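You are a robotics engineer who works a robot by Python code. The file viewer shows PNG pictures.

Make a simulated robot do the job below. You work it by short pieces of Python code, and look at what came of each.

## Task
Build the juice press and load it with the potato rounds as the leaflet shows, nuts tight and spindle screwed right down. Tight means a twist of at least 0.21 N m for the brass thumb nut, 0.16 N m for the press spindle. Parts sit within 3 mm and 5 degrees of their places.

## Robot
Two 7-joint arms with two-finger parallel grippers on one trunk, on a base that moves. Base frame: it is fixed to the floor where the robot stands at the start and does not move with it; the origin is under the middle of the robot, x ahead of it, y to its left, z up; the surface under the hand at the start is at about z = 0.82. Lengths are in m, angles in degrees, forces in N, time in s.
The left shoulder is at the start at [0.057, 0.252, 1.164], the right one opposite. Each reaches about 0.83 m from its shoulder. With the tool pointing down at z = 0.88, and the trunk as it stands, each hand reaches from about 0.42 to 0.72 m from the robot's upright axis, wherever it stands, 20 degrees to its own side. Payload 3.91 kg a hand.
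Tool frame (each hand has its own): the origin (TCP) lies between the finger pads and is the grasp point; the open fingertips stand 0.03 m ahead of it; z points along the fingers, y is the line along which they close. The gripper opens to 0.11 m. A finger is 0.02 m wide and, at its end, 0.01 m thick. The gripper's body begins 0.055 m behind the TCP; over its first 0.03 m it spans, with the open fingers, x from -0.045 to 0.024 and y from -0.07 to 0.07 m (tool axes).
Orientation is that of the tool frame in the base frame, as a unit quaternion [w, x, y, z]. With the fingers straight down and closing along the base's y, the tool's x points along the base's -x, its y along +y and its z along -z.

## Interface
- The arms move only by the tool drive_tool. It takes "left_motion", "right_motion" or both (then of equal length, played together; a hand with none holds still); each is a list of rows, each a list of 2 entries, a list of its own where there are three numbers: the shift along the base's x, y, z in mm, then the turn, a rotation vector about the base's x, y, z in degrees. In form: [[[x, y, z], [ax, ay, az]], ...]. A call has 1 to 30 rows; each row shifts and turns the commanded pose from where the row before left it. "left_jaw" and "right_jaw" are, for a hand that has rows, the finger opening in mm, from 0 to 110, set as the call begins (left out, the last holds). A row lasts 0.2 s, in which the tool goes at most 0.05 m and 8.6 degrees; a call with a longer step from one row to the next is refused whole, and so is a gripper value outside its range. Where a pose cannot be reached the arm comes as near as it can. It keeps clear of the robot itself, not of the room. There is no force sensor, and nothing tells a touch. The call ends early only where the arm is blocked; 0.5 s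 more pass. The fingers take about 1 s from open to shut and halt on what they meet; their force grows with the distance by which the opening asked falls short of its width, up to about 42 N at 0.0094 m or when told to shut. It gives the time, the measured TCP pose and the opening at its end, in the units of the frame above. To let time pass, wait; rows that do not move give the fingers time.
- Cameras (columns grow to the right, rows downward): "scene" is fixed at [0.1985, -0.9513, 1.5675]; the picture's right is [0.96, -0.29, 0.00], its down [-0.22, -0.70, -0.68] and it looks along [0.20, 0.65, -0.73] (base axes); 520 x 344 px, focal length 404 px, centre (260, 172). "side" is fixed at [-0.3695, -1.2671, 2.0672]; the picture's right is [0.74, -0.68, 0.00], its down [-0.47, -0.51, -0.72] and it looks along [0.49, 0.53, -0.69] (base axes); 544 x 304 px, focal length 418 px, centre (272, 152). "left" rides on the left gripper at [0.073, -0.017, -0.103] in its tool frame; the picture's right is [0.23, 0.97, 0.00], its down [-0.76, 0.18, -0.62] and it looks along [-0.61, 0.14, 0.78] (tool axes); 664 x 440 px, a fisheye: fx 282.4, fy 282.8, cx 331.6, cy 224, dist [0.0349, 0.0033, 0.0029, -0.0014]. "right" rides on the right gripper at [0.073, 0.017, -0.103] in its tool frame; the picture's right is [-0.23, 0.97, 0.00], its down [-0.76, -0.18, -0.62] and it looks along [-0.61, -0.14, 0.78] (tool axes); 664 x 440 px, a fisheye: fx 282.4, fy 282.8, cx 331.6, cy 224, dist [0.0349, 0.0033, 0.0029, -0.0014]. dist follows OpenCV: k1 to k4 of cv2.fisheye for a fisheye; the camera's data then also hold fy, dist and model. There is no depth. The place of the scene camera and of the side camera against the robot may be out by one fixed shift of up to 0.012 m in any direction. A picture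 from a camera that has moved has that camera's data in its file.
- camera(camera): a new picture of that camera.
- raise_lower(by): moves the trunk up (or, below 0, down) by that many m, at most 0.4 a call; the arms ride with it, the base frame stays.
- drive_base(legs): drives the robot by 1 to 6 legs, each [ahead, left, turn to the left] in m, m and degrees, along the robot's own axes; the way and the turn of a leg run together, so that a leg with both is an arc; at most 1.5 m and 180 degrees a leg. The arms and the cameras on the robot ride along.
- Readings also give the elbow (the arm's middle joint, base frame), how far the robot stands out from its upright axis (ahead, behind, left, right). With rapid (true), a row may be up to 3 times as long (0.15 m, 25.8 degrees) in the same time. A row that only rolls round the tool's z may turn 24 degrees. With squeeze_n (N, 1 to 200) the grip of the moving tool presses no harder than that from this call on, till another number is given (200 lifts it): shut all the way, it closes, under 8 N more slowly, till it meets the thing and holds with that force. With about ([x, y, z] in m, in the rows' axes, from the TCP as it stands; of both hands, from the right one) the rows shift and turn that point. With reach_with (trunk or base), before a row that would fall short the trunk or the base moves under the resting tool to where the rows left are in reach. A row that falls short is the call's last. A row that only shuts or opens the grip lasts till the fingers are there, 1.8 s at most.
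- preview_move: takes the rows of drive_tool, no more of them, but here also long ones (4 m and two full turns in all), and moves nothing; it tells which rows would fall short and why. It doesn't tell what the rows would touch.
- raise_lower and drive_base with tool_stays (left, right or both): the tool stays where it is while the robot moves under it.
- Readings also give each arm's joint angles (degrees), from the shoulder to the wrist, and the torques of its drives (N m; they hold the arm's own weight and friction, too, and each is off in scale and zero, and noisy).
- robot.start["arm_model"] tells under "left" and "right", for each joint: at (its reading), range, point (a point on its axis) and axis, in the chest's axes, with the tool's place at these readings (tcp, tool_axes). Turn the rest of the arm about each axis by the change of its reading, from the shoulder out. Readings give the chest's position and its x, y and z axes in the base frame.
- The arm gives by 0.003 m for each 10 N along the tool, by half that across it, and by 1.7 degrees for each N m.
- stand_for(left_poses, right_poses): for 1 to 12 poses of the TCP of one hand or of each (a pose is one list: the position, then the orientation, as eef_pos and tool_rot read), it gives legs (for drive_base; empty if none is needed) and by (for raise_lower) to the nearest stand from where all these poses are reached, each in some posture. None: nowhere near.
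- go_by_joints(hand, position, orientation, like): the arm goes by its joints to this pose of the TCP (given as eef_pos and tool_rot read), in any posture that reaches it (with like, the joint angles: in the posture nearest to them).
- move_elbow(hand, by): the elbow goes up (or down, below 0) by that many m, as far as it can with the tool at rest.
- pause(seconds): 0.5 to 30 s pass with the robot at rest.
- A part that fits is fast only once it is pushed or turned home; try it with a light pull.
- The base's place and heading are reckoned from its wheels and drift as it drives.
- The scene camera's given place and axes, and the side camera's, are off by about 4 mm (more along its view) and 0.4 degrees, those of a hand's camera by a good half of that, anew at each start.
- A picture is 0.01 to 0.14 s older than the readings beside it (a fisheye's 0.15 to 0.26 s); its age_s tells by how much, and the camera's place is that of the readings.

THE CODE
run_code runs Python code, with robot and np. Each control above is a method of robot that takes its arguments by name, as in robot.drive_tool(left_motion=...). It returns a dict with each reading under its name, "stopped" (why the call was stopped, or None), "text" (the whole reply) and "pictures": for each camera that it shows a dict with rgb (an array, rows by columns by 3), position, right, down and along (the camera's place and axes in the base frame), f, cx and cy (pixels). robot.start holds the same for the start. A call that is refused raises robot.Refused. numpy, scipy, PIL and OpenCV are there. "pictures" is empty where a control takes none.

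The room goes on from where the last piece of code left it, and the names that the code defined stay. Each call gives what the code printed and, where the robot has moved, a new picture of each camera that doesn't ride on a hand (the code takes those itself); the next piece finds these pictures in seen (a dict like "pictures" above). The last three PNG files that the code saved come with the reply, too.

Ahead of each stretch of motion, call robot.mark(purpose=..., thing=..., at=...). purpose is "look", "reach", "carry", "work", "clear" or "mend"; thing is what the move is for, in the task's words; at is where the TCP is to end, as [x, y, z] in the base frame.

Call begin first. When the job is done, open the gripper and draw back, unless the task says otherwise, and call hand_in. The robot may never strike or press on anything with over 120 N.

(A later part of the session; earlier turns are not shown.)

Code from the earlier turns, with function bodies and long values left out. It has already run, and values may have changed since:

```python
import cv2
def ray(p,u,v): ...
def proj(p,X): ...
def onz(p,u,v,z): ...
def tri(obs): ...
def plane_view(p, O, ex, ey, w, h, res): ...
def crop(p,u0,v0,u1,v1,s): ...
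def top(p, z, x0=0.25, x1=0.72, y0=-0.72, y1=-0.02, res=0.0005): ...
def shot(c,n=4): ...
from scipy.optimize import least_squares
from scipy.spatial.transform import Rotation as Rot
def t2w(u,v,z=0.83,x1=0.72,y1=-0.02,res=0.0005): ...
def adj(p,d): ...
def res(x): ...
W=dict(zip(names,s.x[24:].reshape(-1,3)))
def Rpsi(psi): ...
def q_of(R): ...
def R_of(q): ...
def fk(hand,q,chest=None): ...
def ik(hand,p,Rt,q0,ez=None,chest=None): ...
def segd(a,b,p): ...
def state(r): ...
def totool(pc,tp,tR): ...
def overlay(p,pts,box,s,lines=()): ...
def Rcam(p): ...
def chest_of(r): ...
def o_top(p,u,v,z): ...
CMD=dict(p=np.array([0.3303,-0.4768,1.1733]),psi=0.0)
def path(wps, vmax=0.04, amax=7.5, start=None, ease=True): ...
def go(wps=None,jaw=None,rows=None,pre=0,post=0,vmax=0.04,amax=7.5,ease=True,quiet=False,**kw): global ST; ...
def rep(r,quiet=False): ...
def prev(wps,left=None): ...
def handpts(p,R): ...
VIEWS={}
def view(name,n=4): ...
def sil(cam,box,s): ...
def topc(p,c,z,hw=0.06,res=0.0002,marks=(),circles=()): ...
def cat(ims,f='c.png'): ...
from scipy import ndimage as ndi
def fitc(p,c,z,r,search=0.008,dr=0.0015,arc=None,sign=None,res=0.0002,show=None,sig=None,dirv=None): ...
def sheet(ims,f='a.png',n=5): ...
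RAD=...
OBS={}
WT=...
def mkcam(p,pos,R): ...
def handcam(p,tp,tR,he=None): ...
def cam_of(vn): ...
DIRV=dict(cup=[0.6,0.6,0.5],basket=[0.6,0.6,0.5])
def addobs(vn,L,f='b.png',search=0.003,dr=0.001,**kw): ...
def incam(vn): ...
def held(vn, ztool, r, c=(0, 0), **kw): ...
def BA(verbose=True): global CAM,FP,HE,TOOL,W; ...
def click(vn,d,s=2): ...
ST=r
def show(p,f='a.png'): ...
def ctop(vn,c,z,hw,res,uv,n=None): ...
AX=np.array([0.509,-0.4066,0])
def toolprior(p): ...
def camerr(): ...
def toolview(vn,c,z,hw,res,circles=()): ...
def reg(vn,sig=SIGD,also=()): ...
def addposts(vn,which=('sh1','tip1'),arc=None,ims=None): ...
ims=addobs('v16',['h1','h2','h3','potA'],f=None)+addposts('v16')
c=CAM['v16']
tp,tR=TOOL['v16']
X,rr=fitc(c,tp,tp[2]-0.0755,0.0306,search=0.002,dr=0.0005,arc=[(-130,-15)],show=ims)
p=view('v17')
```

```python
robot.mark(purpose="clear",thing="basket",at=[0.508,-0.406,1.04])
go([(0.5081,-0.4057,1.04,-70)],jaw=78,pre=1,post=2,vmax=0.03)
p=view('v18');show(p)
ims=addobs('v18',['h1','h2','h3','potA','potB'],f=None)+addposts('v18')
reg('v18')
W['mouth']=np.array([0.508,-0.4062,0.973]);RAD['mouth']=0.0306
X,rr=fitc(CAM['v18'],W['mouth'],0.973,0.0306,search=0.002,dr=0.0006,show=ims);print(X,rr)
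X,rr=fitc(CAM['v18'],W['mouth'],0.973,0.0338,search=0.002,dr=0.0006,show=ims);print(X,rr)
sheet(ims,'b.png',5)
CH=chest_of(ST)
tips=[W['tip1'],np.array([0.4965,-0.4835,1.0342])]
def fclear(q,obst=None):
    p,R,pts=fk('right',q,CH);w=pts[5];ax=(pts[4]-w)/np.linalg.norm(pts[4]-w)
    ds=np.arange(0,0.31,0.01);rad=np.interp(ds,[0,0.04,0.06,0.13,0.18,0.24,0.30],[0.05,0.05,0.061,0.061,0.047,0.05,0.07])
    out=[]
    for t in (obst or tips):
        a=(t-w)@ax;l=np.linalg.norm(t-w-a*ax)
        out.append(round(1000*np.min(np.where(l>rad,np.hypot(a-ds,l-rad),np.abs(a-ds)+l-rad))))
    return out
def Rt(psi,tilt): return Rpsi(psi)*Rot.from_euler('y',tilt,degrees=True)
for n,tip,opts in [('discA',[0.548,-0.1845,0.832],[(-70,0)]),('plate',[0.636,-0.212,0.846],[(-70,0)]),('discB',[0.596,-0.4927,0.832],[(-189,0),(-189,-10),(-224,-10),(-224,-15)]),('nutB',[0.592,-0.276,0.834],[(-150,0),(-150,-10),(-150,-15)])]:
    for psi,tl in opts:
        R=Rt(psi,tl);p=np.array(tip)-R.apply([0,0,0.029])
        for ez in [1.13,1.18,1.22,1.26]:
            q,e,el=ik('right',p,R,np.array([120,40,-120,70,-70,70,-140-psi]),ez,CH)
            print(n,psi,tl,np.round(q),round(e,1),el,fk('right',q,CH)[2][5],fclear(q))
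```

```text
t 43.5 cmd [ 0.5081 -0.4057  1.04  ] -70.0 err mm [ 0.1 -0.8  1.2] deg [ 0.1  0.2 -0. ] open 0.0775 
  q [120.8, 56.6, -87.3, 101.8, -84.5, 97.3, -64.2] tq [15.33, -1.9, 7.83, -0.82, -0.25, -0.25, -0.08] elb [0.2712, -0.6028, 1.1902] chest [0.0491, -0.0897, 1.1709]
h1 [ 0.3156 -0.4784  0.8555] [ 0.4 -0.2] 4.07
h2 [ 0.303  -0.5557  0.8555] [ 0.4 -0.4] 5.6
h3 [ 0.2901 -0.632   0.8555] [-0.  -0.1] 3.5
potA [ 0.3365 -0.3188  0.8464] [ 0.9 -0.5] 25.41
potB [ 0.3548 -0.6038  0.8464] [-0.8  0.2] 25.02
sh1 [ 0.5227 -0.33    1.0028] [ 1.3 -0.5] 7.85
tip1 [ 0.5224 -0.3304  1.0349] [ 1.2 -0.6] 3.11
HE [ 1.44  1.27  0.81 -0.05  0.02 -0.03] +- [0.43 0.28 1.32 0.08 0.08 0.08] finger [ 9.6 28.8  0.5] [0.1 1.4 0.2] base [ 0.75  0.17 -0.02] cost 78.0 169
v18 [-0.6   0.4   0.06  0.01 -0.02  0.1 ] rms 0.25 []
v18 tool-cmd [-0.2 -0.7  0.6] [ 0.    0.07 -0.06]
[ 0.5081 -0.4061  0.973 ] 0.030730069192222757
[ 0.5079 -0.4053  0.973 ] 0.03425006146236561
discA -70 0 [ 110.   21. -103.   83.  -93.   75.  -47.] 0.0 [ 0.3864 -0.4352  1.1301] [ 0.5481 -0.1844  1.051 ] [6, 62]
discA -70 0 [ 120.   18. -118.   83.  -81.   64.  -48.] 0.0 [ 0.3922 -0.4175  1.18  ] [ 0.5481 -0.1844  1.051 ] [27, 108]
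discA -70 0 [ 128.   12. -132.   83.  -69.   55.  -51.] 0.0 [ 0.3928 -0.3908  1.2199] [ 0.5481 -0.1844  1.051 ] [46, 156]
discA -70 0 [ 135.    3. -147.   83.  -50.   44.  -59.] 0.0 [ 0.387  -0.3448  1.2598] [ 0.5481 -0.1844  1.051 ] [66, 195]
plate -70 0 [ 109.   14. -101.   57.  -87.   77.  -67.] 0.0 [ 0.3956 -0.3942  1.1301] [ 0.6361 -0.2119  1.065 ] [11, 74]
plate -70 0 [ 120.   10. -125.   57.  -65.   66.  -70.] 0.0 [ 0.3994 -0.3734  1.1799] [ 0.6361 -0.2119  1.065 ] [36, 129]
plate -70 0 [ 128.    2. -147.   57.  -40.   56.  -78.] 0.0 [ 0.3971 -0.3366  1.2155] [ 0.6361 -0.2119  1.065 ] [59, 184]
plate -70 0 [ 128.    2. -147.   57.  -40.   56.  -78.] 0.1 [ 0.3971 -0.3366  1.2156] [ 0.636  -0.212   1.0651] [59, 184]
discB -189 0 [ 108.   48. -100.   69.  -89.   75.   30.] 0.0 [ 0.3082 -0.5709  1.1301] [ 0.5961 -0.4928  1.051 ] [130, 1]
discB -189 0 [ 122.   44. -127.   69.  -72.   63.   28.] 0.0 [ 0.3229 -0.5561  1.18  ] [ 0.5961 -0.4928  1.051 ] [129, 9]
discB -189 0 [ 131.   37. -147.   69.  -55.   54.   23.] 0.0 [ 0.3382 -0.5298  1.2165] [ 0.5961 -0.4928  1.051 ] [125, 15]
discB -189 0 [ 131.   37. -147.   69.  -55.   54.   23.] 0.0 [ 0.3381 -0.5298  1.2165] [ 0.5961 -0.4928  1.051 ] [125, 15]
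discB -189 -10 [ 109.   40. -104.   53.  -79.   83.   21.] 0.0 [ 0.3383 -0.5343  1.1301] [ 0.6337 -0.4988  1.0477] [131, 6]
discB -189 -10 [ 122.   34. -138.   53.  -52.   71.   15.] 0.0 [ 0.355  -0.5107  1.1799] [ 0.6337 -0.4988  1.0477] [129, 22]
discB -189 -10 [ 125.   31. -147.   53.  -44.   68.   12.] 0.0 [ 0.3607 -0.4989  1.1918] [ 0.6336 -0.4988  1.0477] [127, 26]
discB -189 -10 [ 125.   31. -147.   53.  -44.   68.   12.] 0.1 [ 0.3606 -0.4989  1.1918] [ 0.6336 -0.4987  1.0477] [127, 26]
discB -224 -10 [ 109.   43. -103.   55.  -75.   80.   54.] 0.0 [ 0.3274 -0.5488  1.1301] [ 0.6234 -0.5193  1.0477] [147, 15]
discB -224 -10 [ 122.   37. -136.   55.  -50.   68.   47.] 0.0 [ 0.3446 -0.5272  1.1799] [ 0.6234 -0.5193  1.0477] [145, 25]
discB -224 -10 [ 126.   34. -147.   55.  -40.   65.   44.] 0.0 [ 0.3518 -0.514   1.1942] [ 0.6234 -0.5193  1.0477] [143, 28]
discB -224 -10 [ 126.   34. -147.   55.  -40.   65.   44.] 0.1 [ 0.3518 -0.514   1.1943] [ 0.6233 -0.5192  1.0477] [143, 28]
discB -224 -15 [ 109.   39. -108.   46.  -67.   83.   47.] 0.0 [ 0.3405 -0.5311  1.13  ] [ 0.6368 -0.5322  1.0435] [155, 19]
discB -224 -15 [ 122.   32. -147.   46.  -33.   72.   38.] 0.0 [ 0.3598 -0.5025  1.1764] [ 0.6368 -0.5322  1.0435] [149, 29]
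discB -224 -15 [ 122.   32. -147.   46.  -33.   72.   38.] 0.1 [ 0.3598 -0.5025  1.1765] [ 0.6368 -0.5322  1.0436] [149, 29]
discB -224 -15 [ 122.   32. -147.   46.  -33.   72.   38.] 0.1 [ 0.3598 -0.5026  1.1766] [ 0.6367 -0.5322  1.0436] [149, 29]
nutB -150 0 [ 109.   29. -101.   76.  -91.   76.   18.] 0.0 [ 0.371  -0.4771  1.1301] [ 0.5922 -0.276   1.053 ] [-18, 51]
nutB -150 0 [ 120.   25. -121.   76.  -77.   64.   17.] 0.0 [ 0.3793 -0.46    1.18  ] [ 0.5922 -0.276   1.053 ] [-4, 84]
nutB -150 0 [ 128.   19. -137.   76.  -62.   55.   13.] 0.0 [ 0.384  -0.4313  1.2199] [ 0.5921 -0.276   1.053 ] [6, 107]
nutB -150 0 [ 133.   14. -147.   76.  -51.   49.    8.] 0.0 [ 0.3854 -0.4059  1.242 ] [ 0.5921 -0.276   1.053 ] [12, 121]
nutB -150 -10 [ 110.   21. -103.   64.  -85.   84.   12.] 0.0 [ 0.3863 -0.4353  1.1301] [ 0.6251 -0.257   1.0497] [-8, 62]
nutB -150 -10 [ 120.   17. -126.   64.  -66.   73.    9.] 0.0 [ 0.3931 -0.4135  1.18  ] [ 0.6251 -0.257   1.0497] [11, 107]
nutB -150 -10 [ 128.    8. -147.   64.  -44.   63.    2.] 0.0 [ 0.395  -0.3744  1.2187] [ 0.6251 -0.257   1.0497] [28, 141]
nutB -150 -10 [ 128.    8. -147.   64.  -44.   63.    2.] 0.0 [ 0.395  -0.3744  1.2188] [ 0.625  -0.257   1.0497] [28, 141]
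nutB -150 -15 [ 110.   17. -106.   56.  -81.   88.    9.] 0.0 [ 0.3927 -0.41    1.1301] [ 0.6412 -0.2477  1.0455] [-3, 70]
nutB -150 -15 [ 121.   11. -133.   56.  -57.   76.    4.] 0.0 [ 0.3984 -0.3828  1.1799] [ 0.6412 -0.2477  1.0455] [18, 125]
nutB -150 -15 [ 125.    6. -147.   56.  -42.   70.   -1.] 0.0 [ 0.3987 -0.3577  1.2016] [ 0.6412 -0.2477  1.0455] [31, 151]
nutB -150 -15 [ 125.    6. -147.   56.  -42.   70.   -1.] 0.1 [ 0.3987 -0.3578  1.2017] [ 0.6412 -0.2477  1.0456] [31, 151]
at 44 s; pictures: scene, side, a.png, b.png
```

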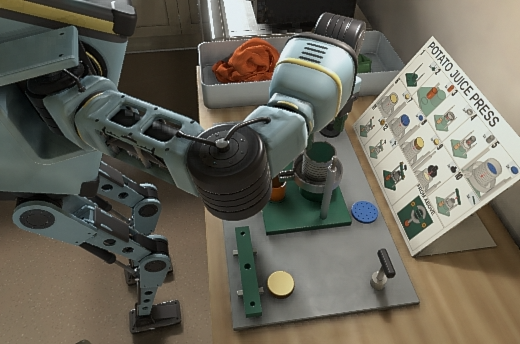

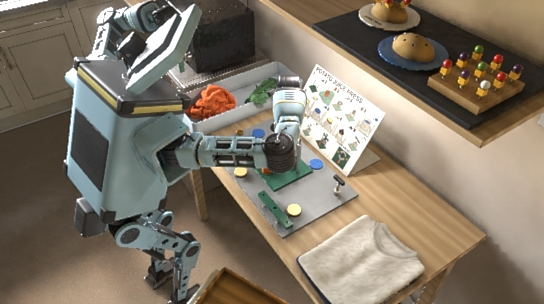

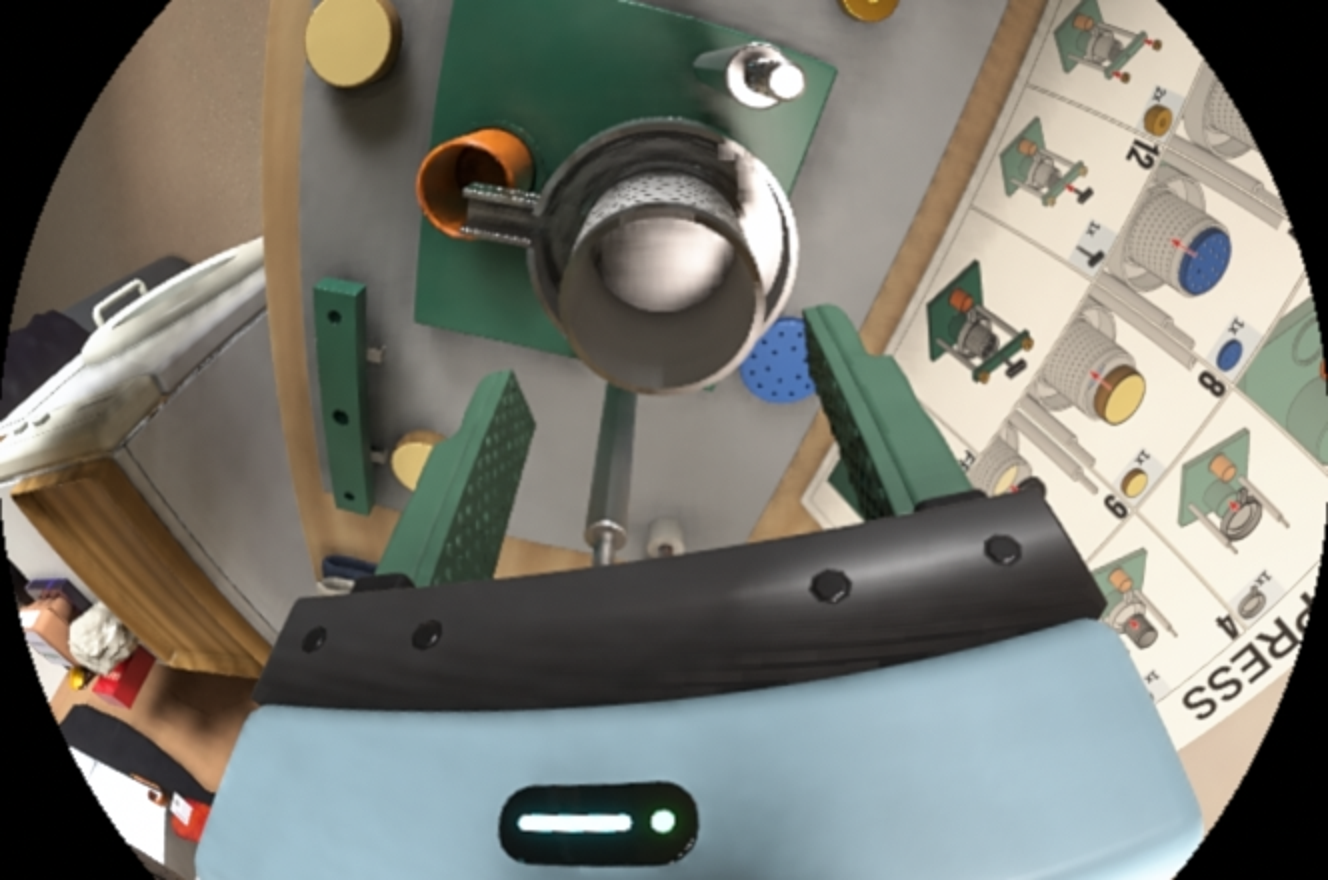

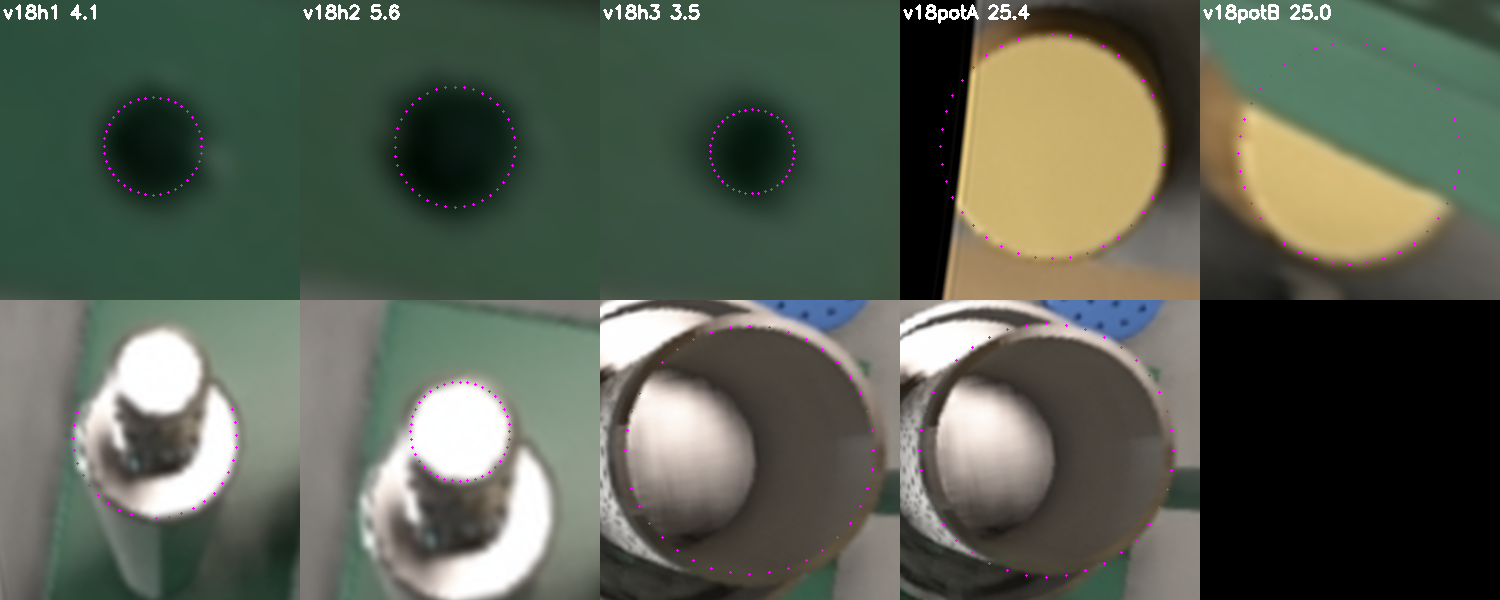

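```python
del OBS['v18','potB'];OBS['v18','mouth']=proj(CAM['v18'],np.array([0.5081,-0.4061,0.973]))
robot.mark(purpose="reach",thing="blue disc",at=[0.548,-0.1845,0.861])
go([(0.512,-0.39,1.08,-70),(0.53,-0.29,1.08,-70),(0.546,-0.20,1.02,-70),(0.548,-0.1845,0.955,-70)],jaw=76)
r=robot.move_elbow(hand='right',by=0.09);ST=r;print(r['stopped']);rep(r);print(fclear(r['right_joint angles']))
p=view('v19');show(p)
ims=addobs('v19',['discA','nutA'],f='b.png')
```

```text
t 46.0 cmd [ 0.548  -0.1845  0.955 ] -70.0 err mm [ 0.3 -0.9  0.7] deg [ 0.1  0.3 -0. ] open 0.0753 
  q [112.3, 23.2, -90.8, 86.5, -91.3, 88.4, -46.5] tq [19.33, -0.03, 7.86, 0.42, -0.3, -0.23, -0.05] elb [0.3856, -0.4473, 1.1573] chest [0.0486, -0.0906, 1.1729]
None
t 47.2 cmd [ 0.548  -0.1845  0.955 ] -70.0 err mm [0.9 1.5 0.1] deg [0.1 0.1 0. ] open 0.0753 
  q [130.2, 18.8, -117.4, 86.5, -72.1, 69.7, -49.3] tq [19.19, 0.4, 7.14, -2.12, -0.29, -0.15, -0.06] elb [0.3809, -0.4229, 1.2431] chest [0.0482, -0.089, 1.1733]
[95, 167]
discA [ 0.5474 -0.1848  0.8387] [-1.4 -0.1] 28.44
nutA [ 0.4869 -0.132   0.8477] [-1.7 -0.5] 3.93
at 47 s; pictures: scene, side, a.png, b.png
```

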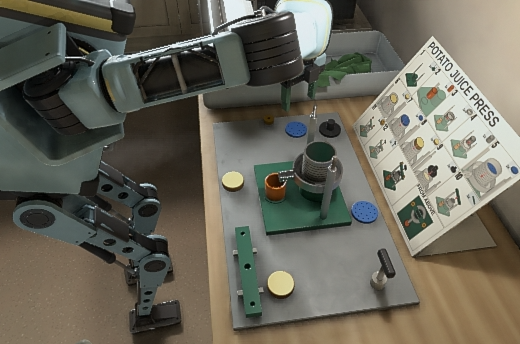

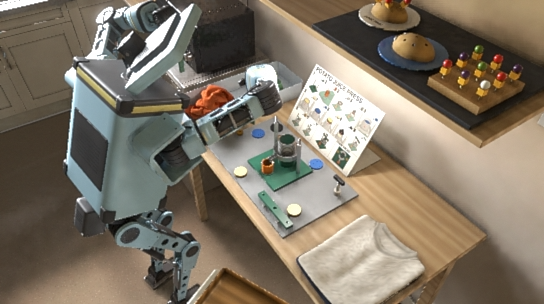

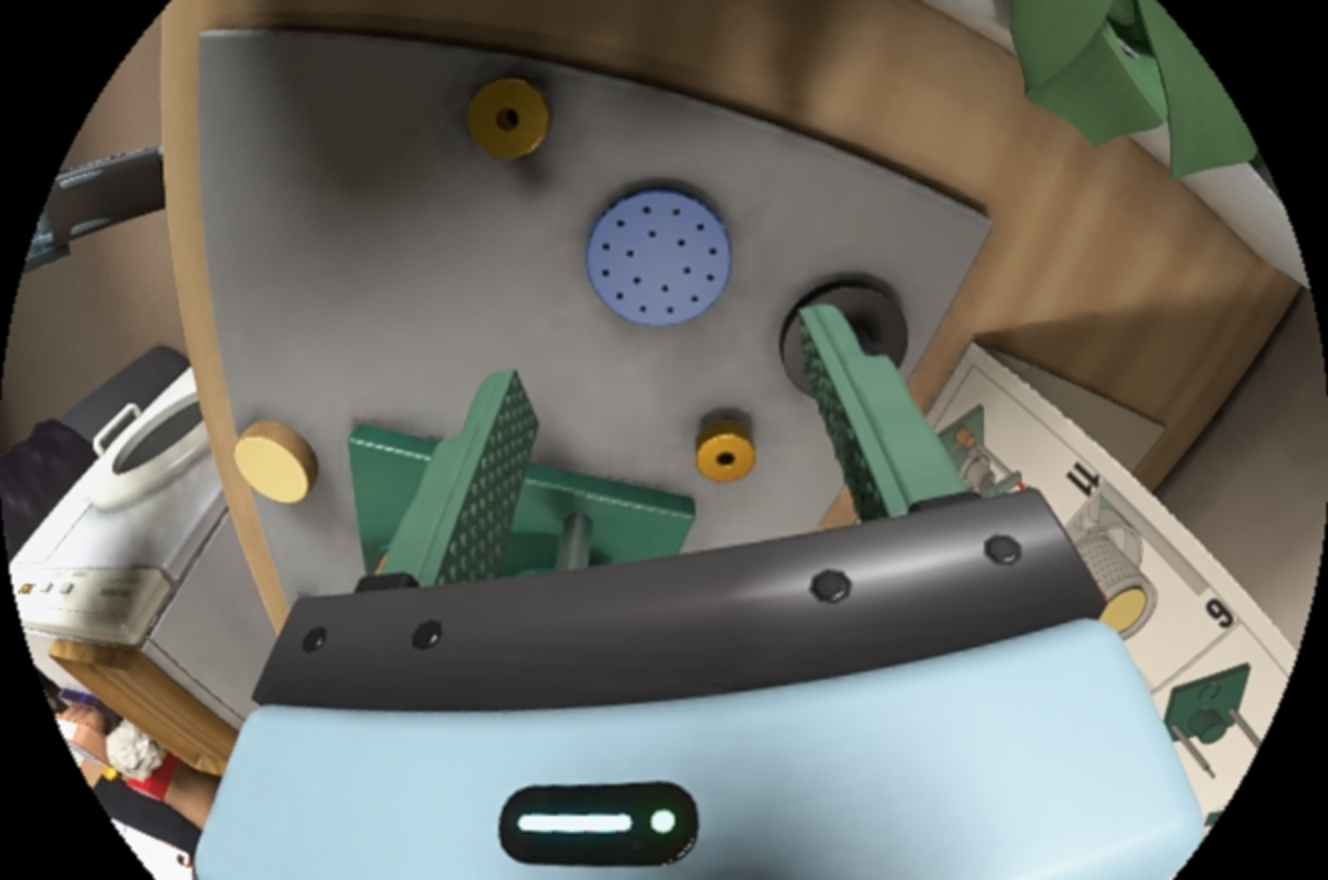

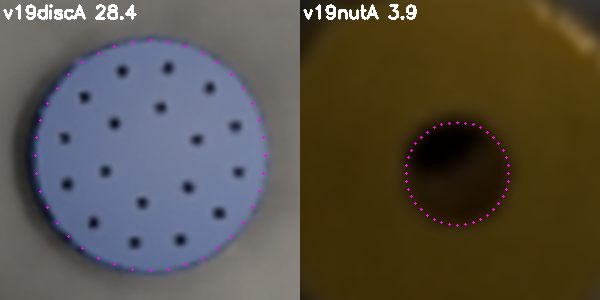

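```python
ims=addobs('v19',['nutB','potA'],f='b.png')
click('v19',dict(matNL=(200,33),matFL=(992,218),bNL=(349,438),bFL=(695,516)))
reg('v19');d=W['discA']-TOOL['v19'][0];print(d)
for n in['discA','discB','matNL','matFL','nutA','nutB','potA','potB']:print(n,W[n])
x,y=(CMD['p']+d)[:2]
r=go([(x,y,0.885,-70)],vmax=0.03);print(fclear(r['right_joint angles']))
```

```text
nutB [ 0.5902 -0.2752  0.8479] [-1.5  1.1] 3.56
potA [ 0.3358 -0.3176  0.8463] [0.1 0.9] 25.22
HE [ 1.71  1.34  0.56 -0.03  0.   -0.04] +- [0.42 0.27 1.32 0.08 0.08 0.07] finger [ 9.6 28.9  0.6] [0.1 1.4 0.2] base [0.35 0.11 0.03] cost 83.1 177
v19 [ 0.75  0.17  0.61 -0.05 -0.   -0.05] rms 0.32 [('bNL', [-0.4, 0.9])]
v19 tool-cmd [1.3 0.3 0.5] [-0.03  0.1  -0.04]
[-0.0013 -0.0004 -0.1162]
discA [ 0.548  -0.1846  0.8392]
discB [ 0.596  -0.4926  0.8384]
matNL [ 0.3384 -0.0862  0.829 ]
matFL [ 0.6916 -0.1423  0.8283]
nutA [ 0.4877 -0.1316  0.8483]
nutB [ 0.5912 -0.2758  0.848 ]
potA [ 0.3354 -0.3183  0.8464]
potB [ 0.3555 -0.604   0.8466]
t 48.4 cmd [ 0.5467 -0.1849  0.885 ] -70.0 err mm [ 0.2  0.8 -0.6] deg [-0.   0.2  0. ] open 0.0753 
  q [123.1, 17.6, -119.9, 84.8, -77.5, 64.2, -48.0] tq [19.66, -0.36, 6.91, -1.75, -0.3, -0.29, -0.05] elb [0.3894, -0.4188, 1.202] chest [0.0483, -0.0892, 1.1733]
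[42, 126]
at 48 s; pictures: scene, side, b.png
```

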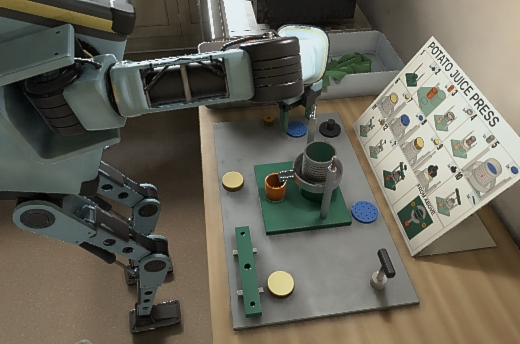

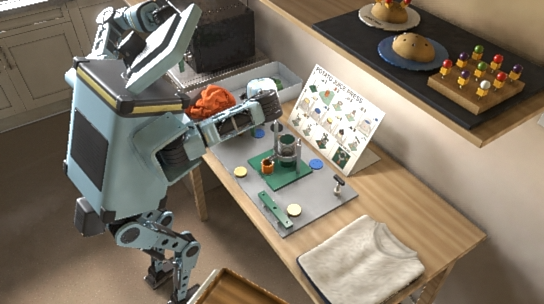

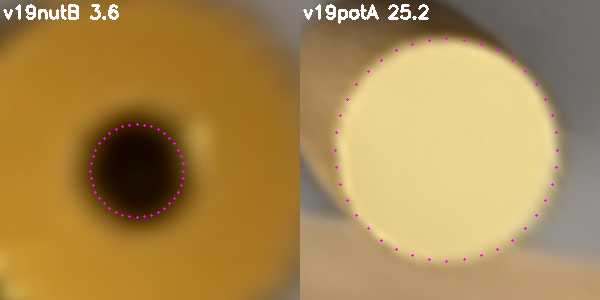

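```python
r=go([(0.5472,-0.1849,0.862,-70)],vmax=0.02);print(fclear(r['right_joint angles']))
go(rows=[[[0,0,0],[0,0,0]]],jaw=52,post=1)
p=view('v20');print(camerr());show(p)
def holes(cam,c,z,show=None):
    # centre and scale of the disc's hole pattern on plane z
    res=0.0001;hw=0.034
    O=np.array([c[0]+hw,c[1]+hw,z]);im=plane_view(cam,O,np.array([0,-1.,0]),np.array([-1.,0,0]),2*hw,2*hw,res)
    g=im[...,2].astype(float);L=ndi.gaussian_laplace(np.log(g+10),9)
    mx=(L==ndi.maximum_filter(L,41));vv,uu=np.nonzero(mx)
    rr=np.hypot(vv-hw/res,uu-hw/res)*res;k=rr<0.026;vv,uu=vv[k],uu[k]
    o=np.argsort(-L[vv,uu])[:18];o=o[L[vv[o],uu[o]]>0.35*L[vv[o],uu[o]].max()];vv,uu=vv[o],uu[o]
    Q=np.c_[O[0]-vv*res,O[1]-uu*res];rr=np.linalg.norm(Q-np.array(c[:2]),axis=1);out=rr>0.0173
    s=least_squares(lambda x:(np.linalg.norm(Q-x[:2]/1000,axis=1)*1000-np.where(out,x[2],x[3])),[c[0]*1000,c[1]*1000,22,12],loss='soft_l1',f_scale=0.2)
    if show is not None:
        im=im.copy()
        for u,v in zip(uu,vv):cv2.circle(im,(int(u),int(v)),14,(255,0,255),2)
        show.append(cv2.resize(im,(300,300),interpolation=cv2.INTER_AREA))
    return s.x,len(Q),np.round(np.std(s.fun),2)
ims=[]
print(holes(CAM['v19'],W['discA'],W['discA'][2],ims))
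tc=lambda vn:handcam(VIEWS[vn],np.zeros(3),Rpsi(0))
for z in(-0.022,-0.023,-0.024):print(z,holes(tc('v20'),(0,0),z,ims))
sheet(ims,'b.png',4)
```

```text
t 49.4 cmd [ 0.5472 -0.1849  0.862 ] -70.0 err mm [ 1.5 -0.3  0.3] deg [-0.   0.2 -0. ] open 0.0753 
  q [121.5, 16.5, -121.9, 83.3, -77.9, 61.7, -48.3] tq [18.88, -0.25, 6.46, -1.71, -0.33, -0.35, -0.11] elb [0.3888, -0.4132, 1.1907] chest [0.0484, -0.0893, 1.1732]
[29, 118]
t 50.4 cmd [ 0.5472 -0.1849  0.862 ] -70.0 err mm [ 1.5 -0.3 -0.1] deg [-0.   0.2 -0. ] open 0.0569 
  q [121.4, 16.5, -121.9, 83.3, -77.9, 61.7, -48.3] tq [19.62, -0.28, 6.69, -1.76, -0.25, -0.27, -0.09] elb [0.3913, -0.4143, 1.1932] chest [0.0484, -0.0892, 1.1732]
(array([ 1.4, -0.2, -1.6]), array([-0.09,  0.09, -0.08]))
(array([ 548.1148, -185.0701,   22.0445,   12.0137]), 18, np.float64(0.08))
-0.022 (array([ 0.6207, -0.1112, 22.2573, 12.0652]), 18, np.float64(0.08))
-0.023 (array([ 1.2357, -0.2541, 22.4315, 12.153 ]), 18, np.float64(0.09))
-0.024 (array([ 1.8198, -0.4029, 22.6149, 12.2516]), 18, np.float64(0.09))
at 50 s; pictures: scene, side, a.png, b.png
```

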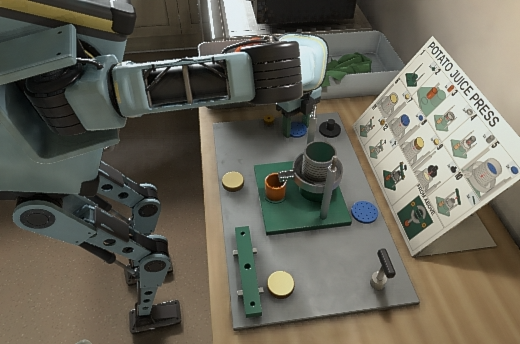

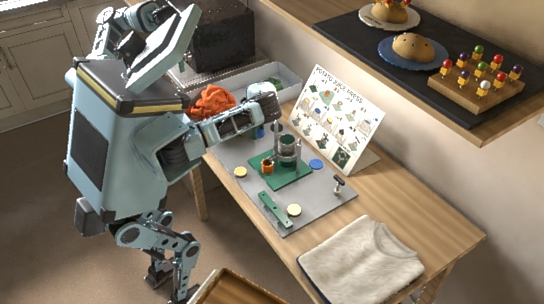

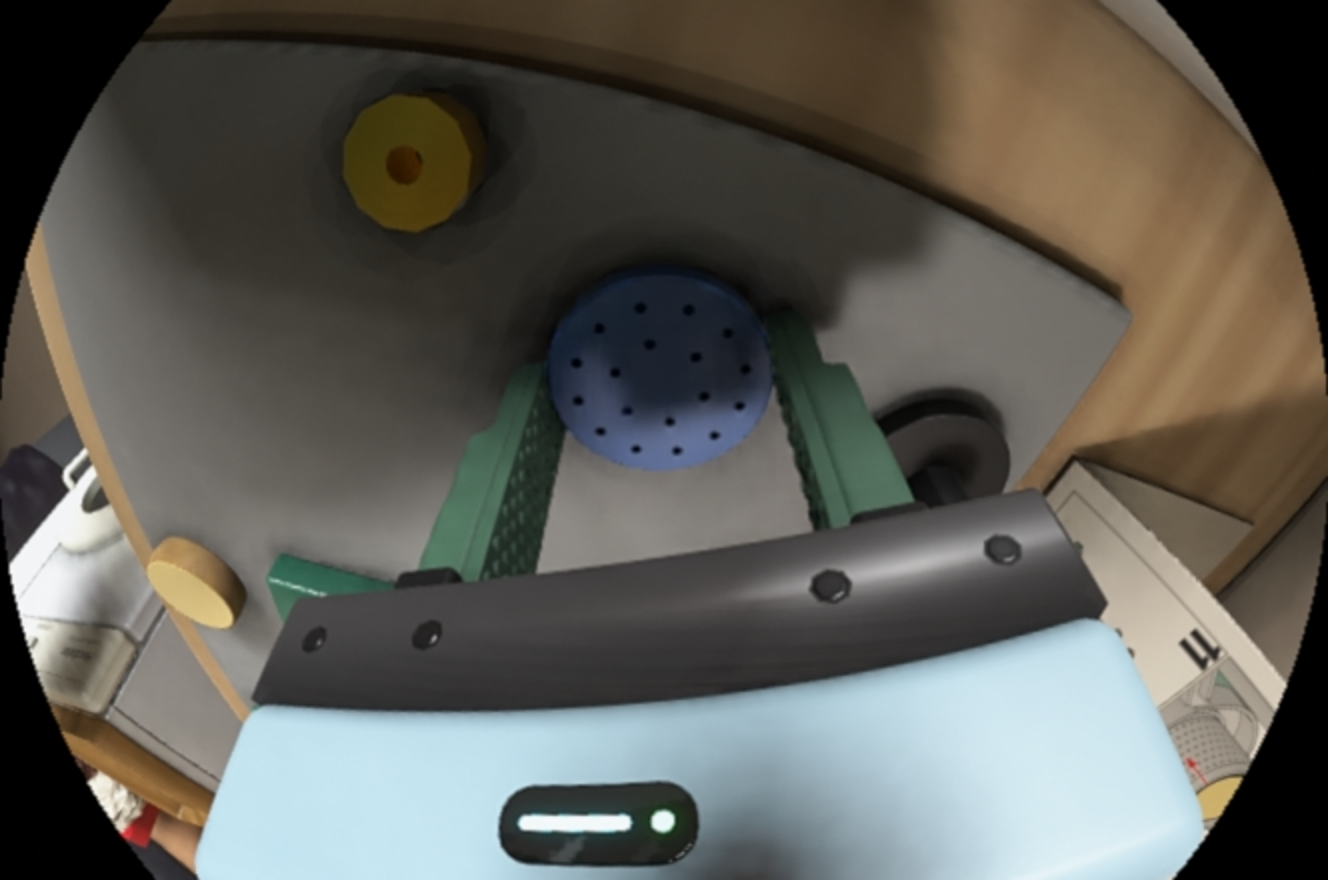

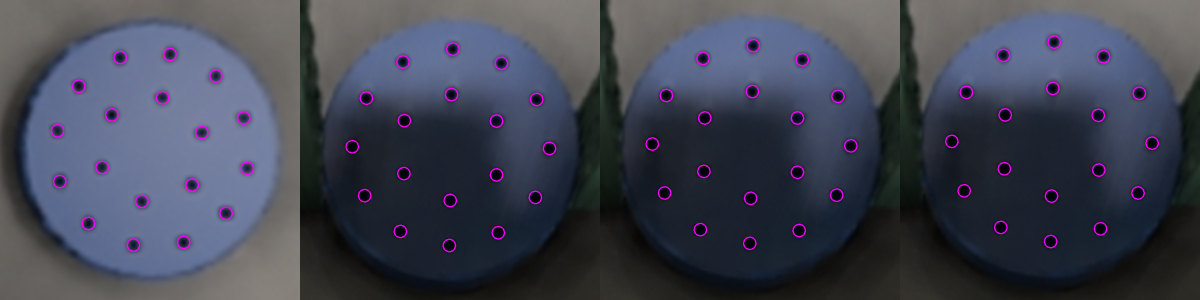

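```python
robot.mark(purpose="carry",thing="blue disc",at=[0.5081,-0.406,1.002])
r=go([(0.5472,-0.1849,0.93,-70),(0.542,-0.22,1.05,-70),(0.522,-0.32,1.085,-70),(0.509,-0.398,1.06,-70),(0.5083,-0.4055,1.02,-70)],post=2)
p=view('v21');show(p)
ims=addobs('v21',['h1','h2','h3','potA'],f=None)+addposts('v21')
reg('v21')
for z in(-0.0205,):print(z,holes(tc('v21'),(0,0),z,ims))
sheet(ims,'b.png',4)
cat([topc(CAM['v21'],W['mouth'],0.973,0.05,res=0.0001,circles=[(*W['mouth'][:2],0.0307),(*W['mouth'][:2],0.034)])],'c.png')
print(W['mouth'],TOOL['v21'][0])
```

```text
t 53.4 cmd [ 0.5083 -0.4055  1.02  ] -70.0 err mm [ 0.3 -1.1 -0.1] deg [0.1 0.1 0. ] open 0.0569 
  q [141.5, 53.6, -119.2, 102.3, -75.5, 80.6, -66.6] tq [15.05, -3.52, 7.37, -1.77, -0.35, -0.32, -0.16] elb [0.2654, -0.5942, 1.2553] chest [0.0483, -0.0892, 1.1734]
h1 [ 0.3141 -0.4785  0.8556] [-0.9 -0.3] 3.82
h2 [ 0.3018 -0.5557  0.8557] [-0.8 -0.3] 5.76
h3 [ 0.2891 -0.6325  0.8558] [-1.  -0.6] 3.79
potA [ 0.3348 -0.3193  0.8464] [-0.6 -1.1] 25.29
sh1 [ 0.5207 -0.3299  1.0031] [-0.9 -0.5] 7.77
tip1 [ 0.5205 -0.3302  1.0352] [-0.9 -0.6] 3.06
HE [ 1.72  1.34  0.55 -0.03  0.01 -0.05] +- [0.42 0.27 1.32 0.08 0.08 0.07] finger [ 9.6 28.9  0.6] [0.1 1.4 0.2] base [0.29 0.05 0.02] cost 85.6 183
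v21 [ 0.72  0.5   0.27  0.03 -0.02  0.01] rms 0.13 []
v21 tool-cmd [-0.1 -1.2  0.4] [-0.06  0.1  -0.04]
-0.0205 (array([-0.3086,  0.1032, 22.0053, 11.912 ]), 18, np.float64(0.08))
[ 0.5078 -0.406   0.9729] [ 0.5082 -0.4067  1.0204]
at 53 s; pictures: scene, side, a.png, b.png, c.png
```

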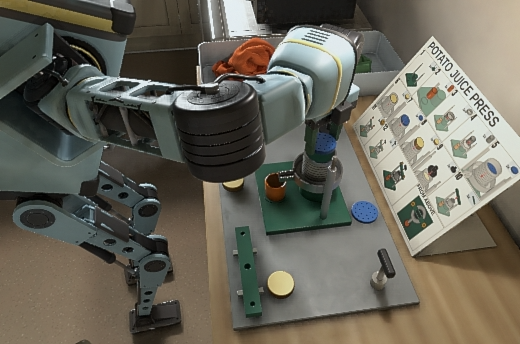

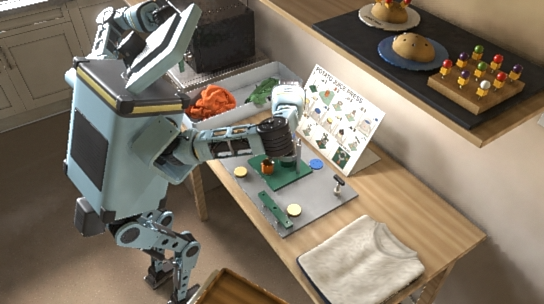

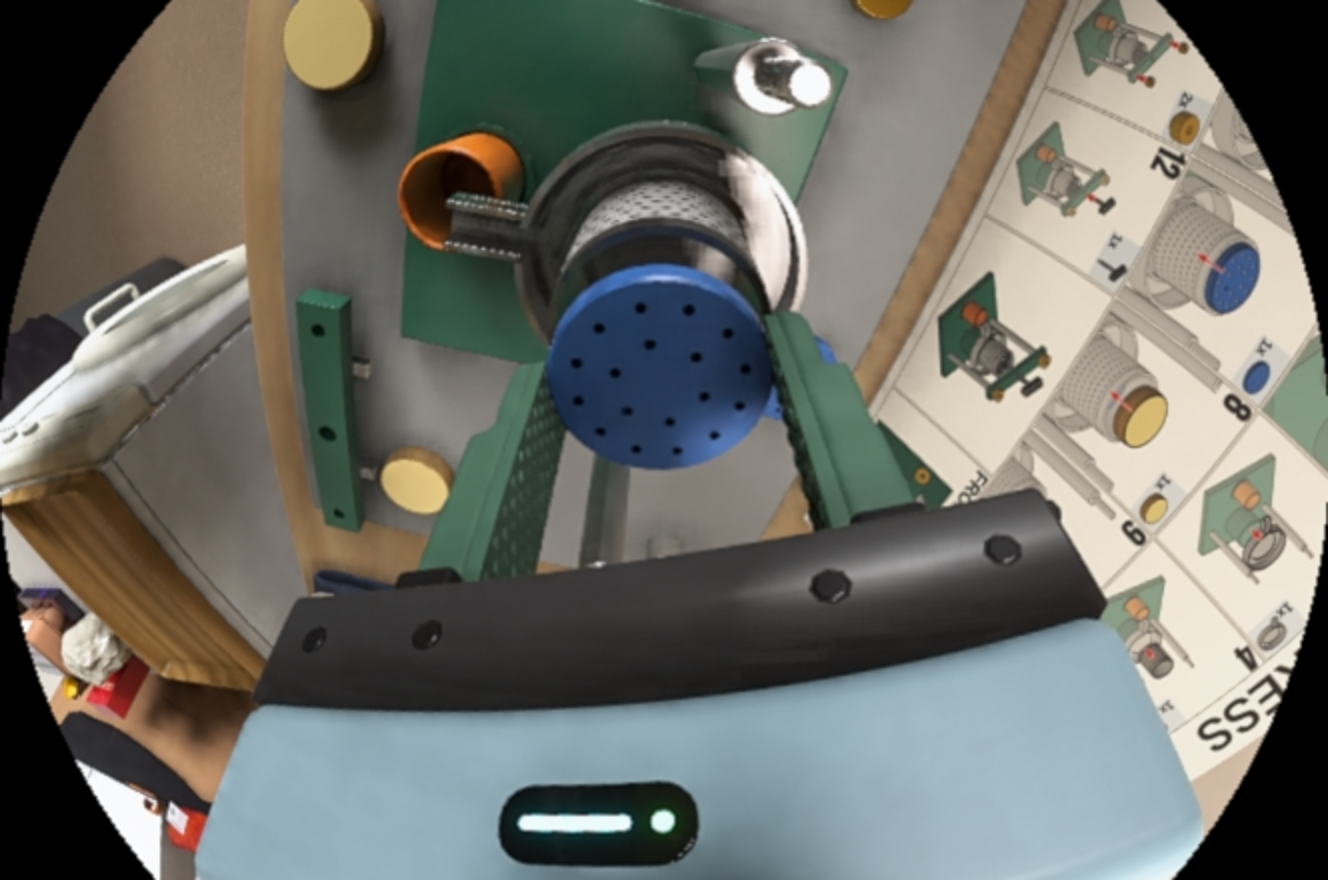

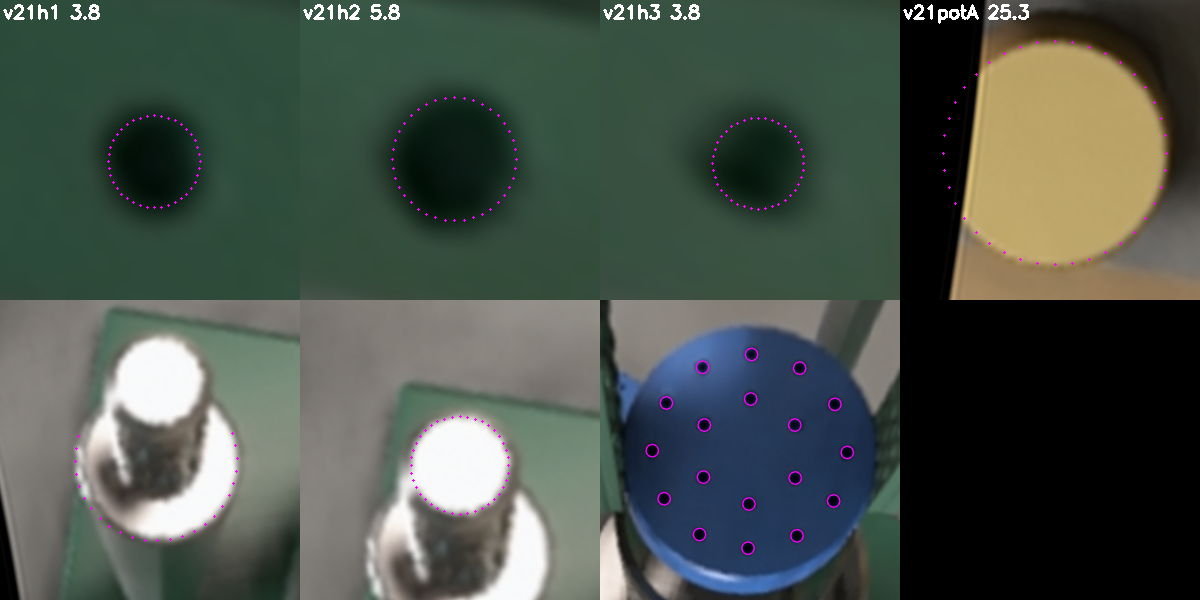

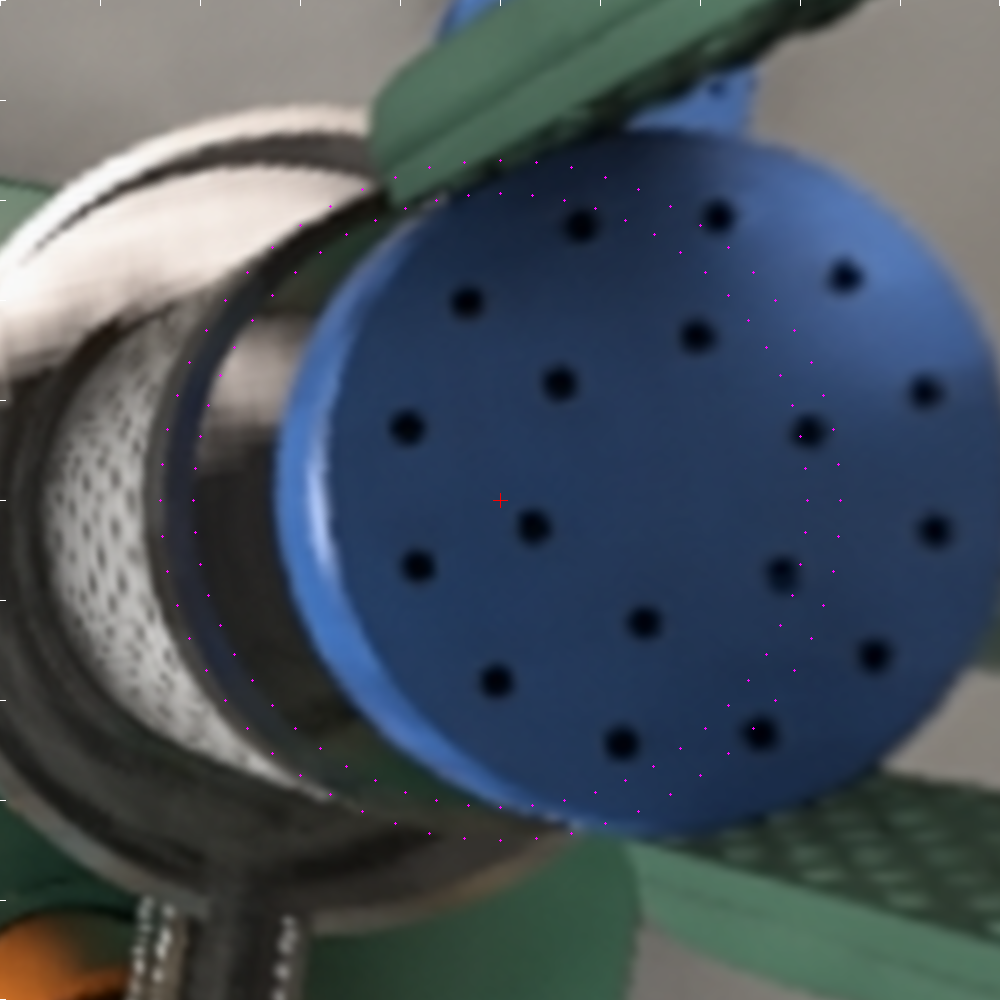

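```python
r=go([(0.508,-0.4053,1.0025,-70)],vmax=0.01,post=1);print(camerr())
p=view('v22')
cat([topc(cam_of('v22'),W['mouth'],0.973,0.05,res=0.00015,circles=[(*W['mouth'][:2],0.0307),(*W['mouth'][:2],0.034)])],'c.png')
print(holes(tc('v22'),(0,0),-0.0205))
```

```text
t 54.3 cmd [ 0.508  -0.4053  1.0025] -70.0 err mm [-0.9 -1.3  0.4] deg [-0.   0.2 -0. ] open 0.0569 
  q [140.7, 53.2, -121.3, 102.6, -76.3, 77.9, -66.4] tq [15.58, -3.48, 7.35, -1.68, -0.34, -0.32, -0.08] elb [0.2684, -0.59, 1.2512] chest [0.0484, -0.0893, 1.1732]
(array([ 0.6, -0.5, -1.1]), array([-0.02,  0.1 ,  0.04]))
(array([-0.2908,  0.1202, 22.0155, 11.951 ]), 18, np.float64(0.08))
at 54 s; pictures: scene, side, c.png
```

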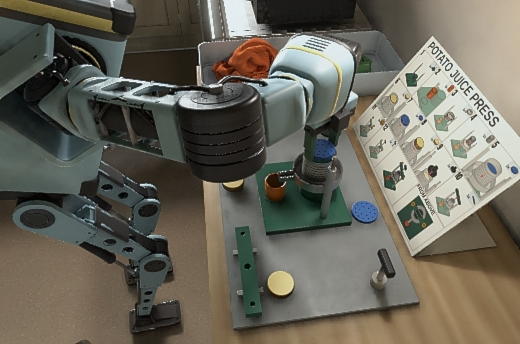

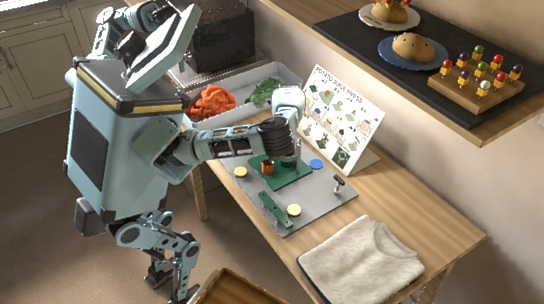

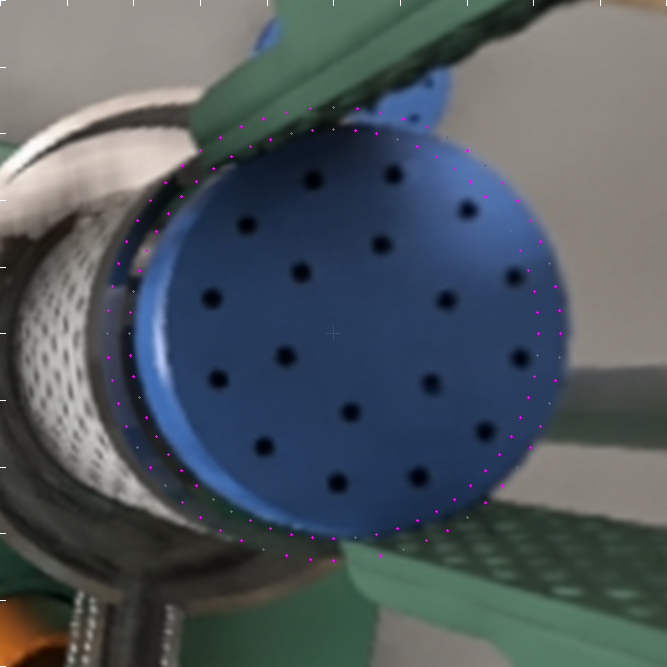

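```python
robot.mark(purpose="clear",thing="blue disc",at=[0.508,-0.4053,1.05])
go([(0.508,-0.4053,1.05,-70)],jaw=68,pre=3,post=2,vmax=0.03)
p=view('v23');show(p)
cat([topc(cam_of('v23'),W['mouth'],0.914,0.05,res=0.00015,circles=[(*W['mouth'][:2],0.029),(*W['mouth'][:2],0.022),(*W['mouth'][:2],0.012)])],'c.png')
```

```text
t 56.3 cmd [ 0.508  -0.4053  1.05  ] -70.0 err mm [ 0.6 -0.5  1.8] deg [ 0.1  0.1 -0. ] open 0.0681 
  q [144.5, 53.3, -118.2, 101.3, -73.0, 83.9, -67.3] tq [14.73, -4.8, 7.58, -2.59, -0.31, -0.36, -0.07] elb [0.2646, -0.5935, 1.263] chest [0.0483, -0.0892, 1.1732]
at 56 s; pictures: scene, side, a.png, c.png
```

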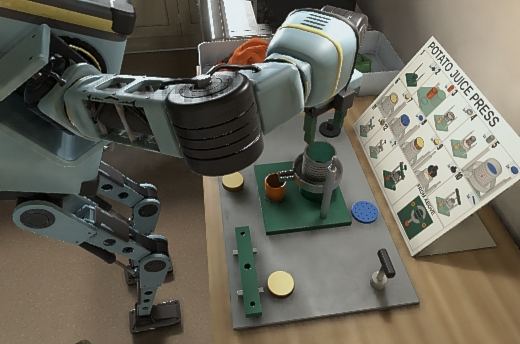

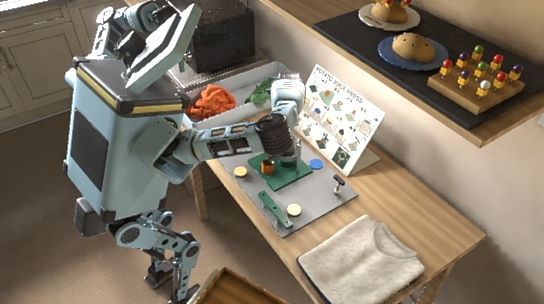

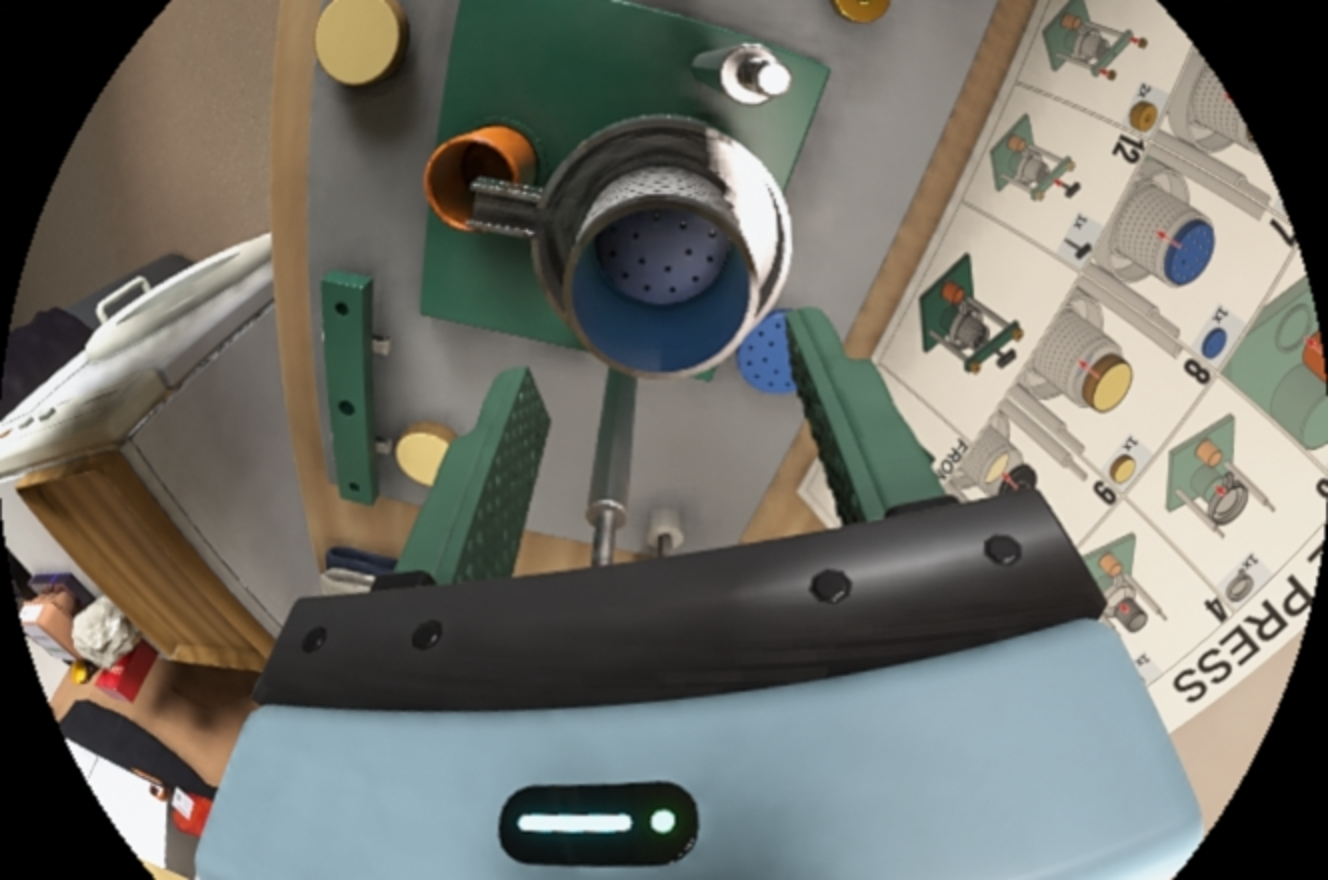

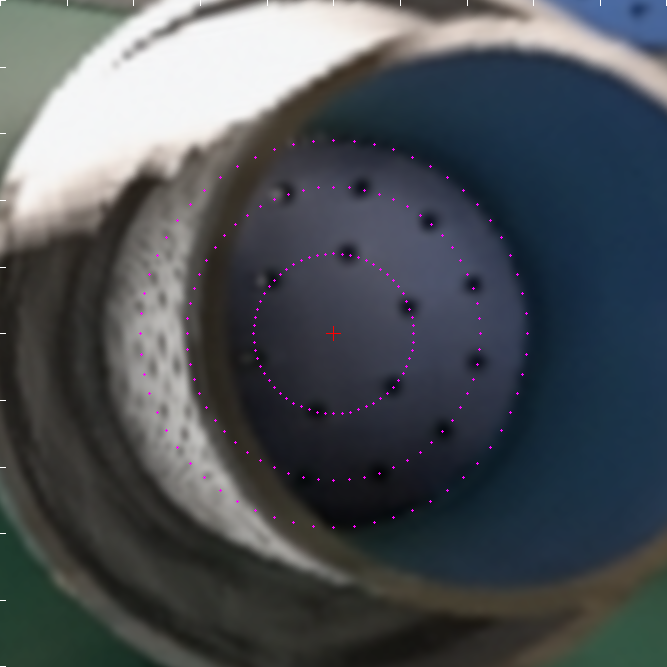

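```python
ax_,ay_=W['potA'][:2]
wp=[(0.47,-0.40,1.055,-70),(0.38,-0.345,1.01,-70),(ax_,ay_,0.915,-70)]
prev(wp+[(ax_,ay_,0.866,-70),(ax_+0.005,ay_,0.93,-70),(0.40,-0.36,1.03,-70),(0.508,-0.4055,1.04,-70)])
```

```text
every row is in reach
at 56 s; pictures: scene, side
```

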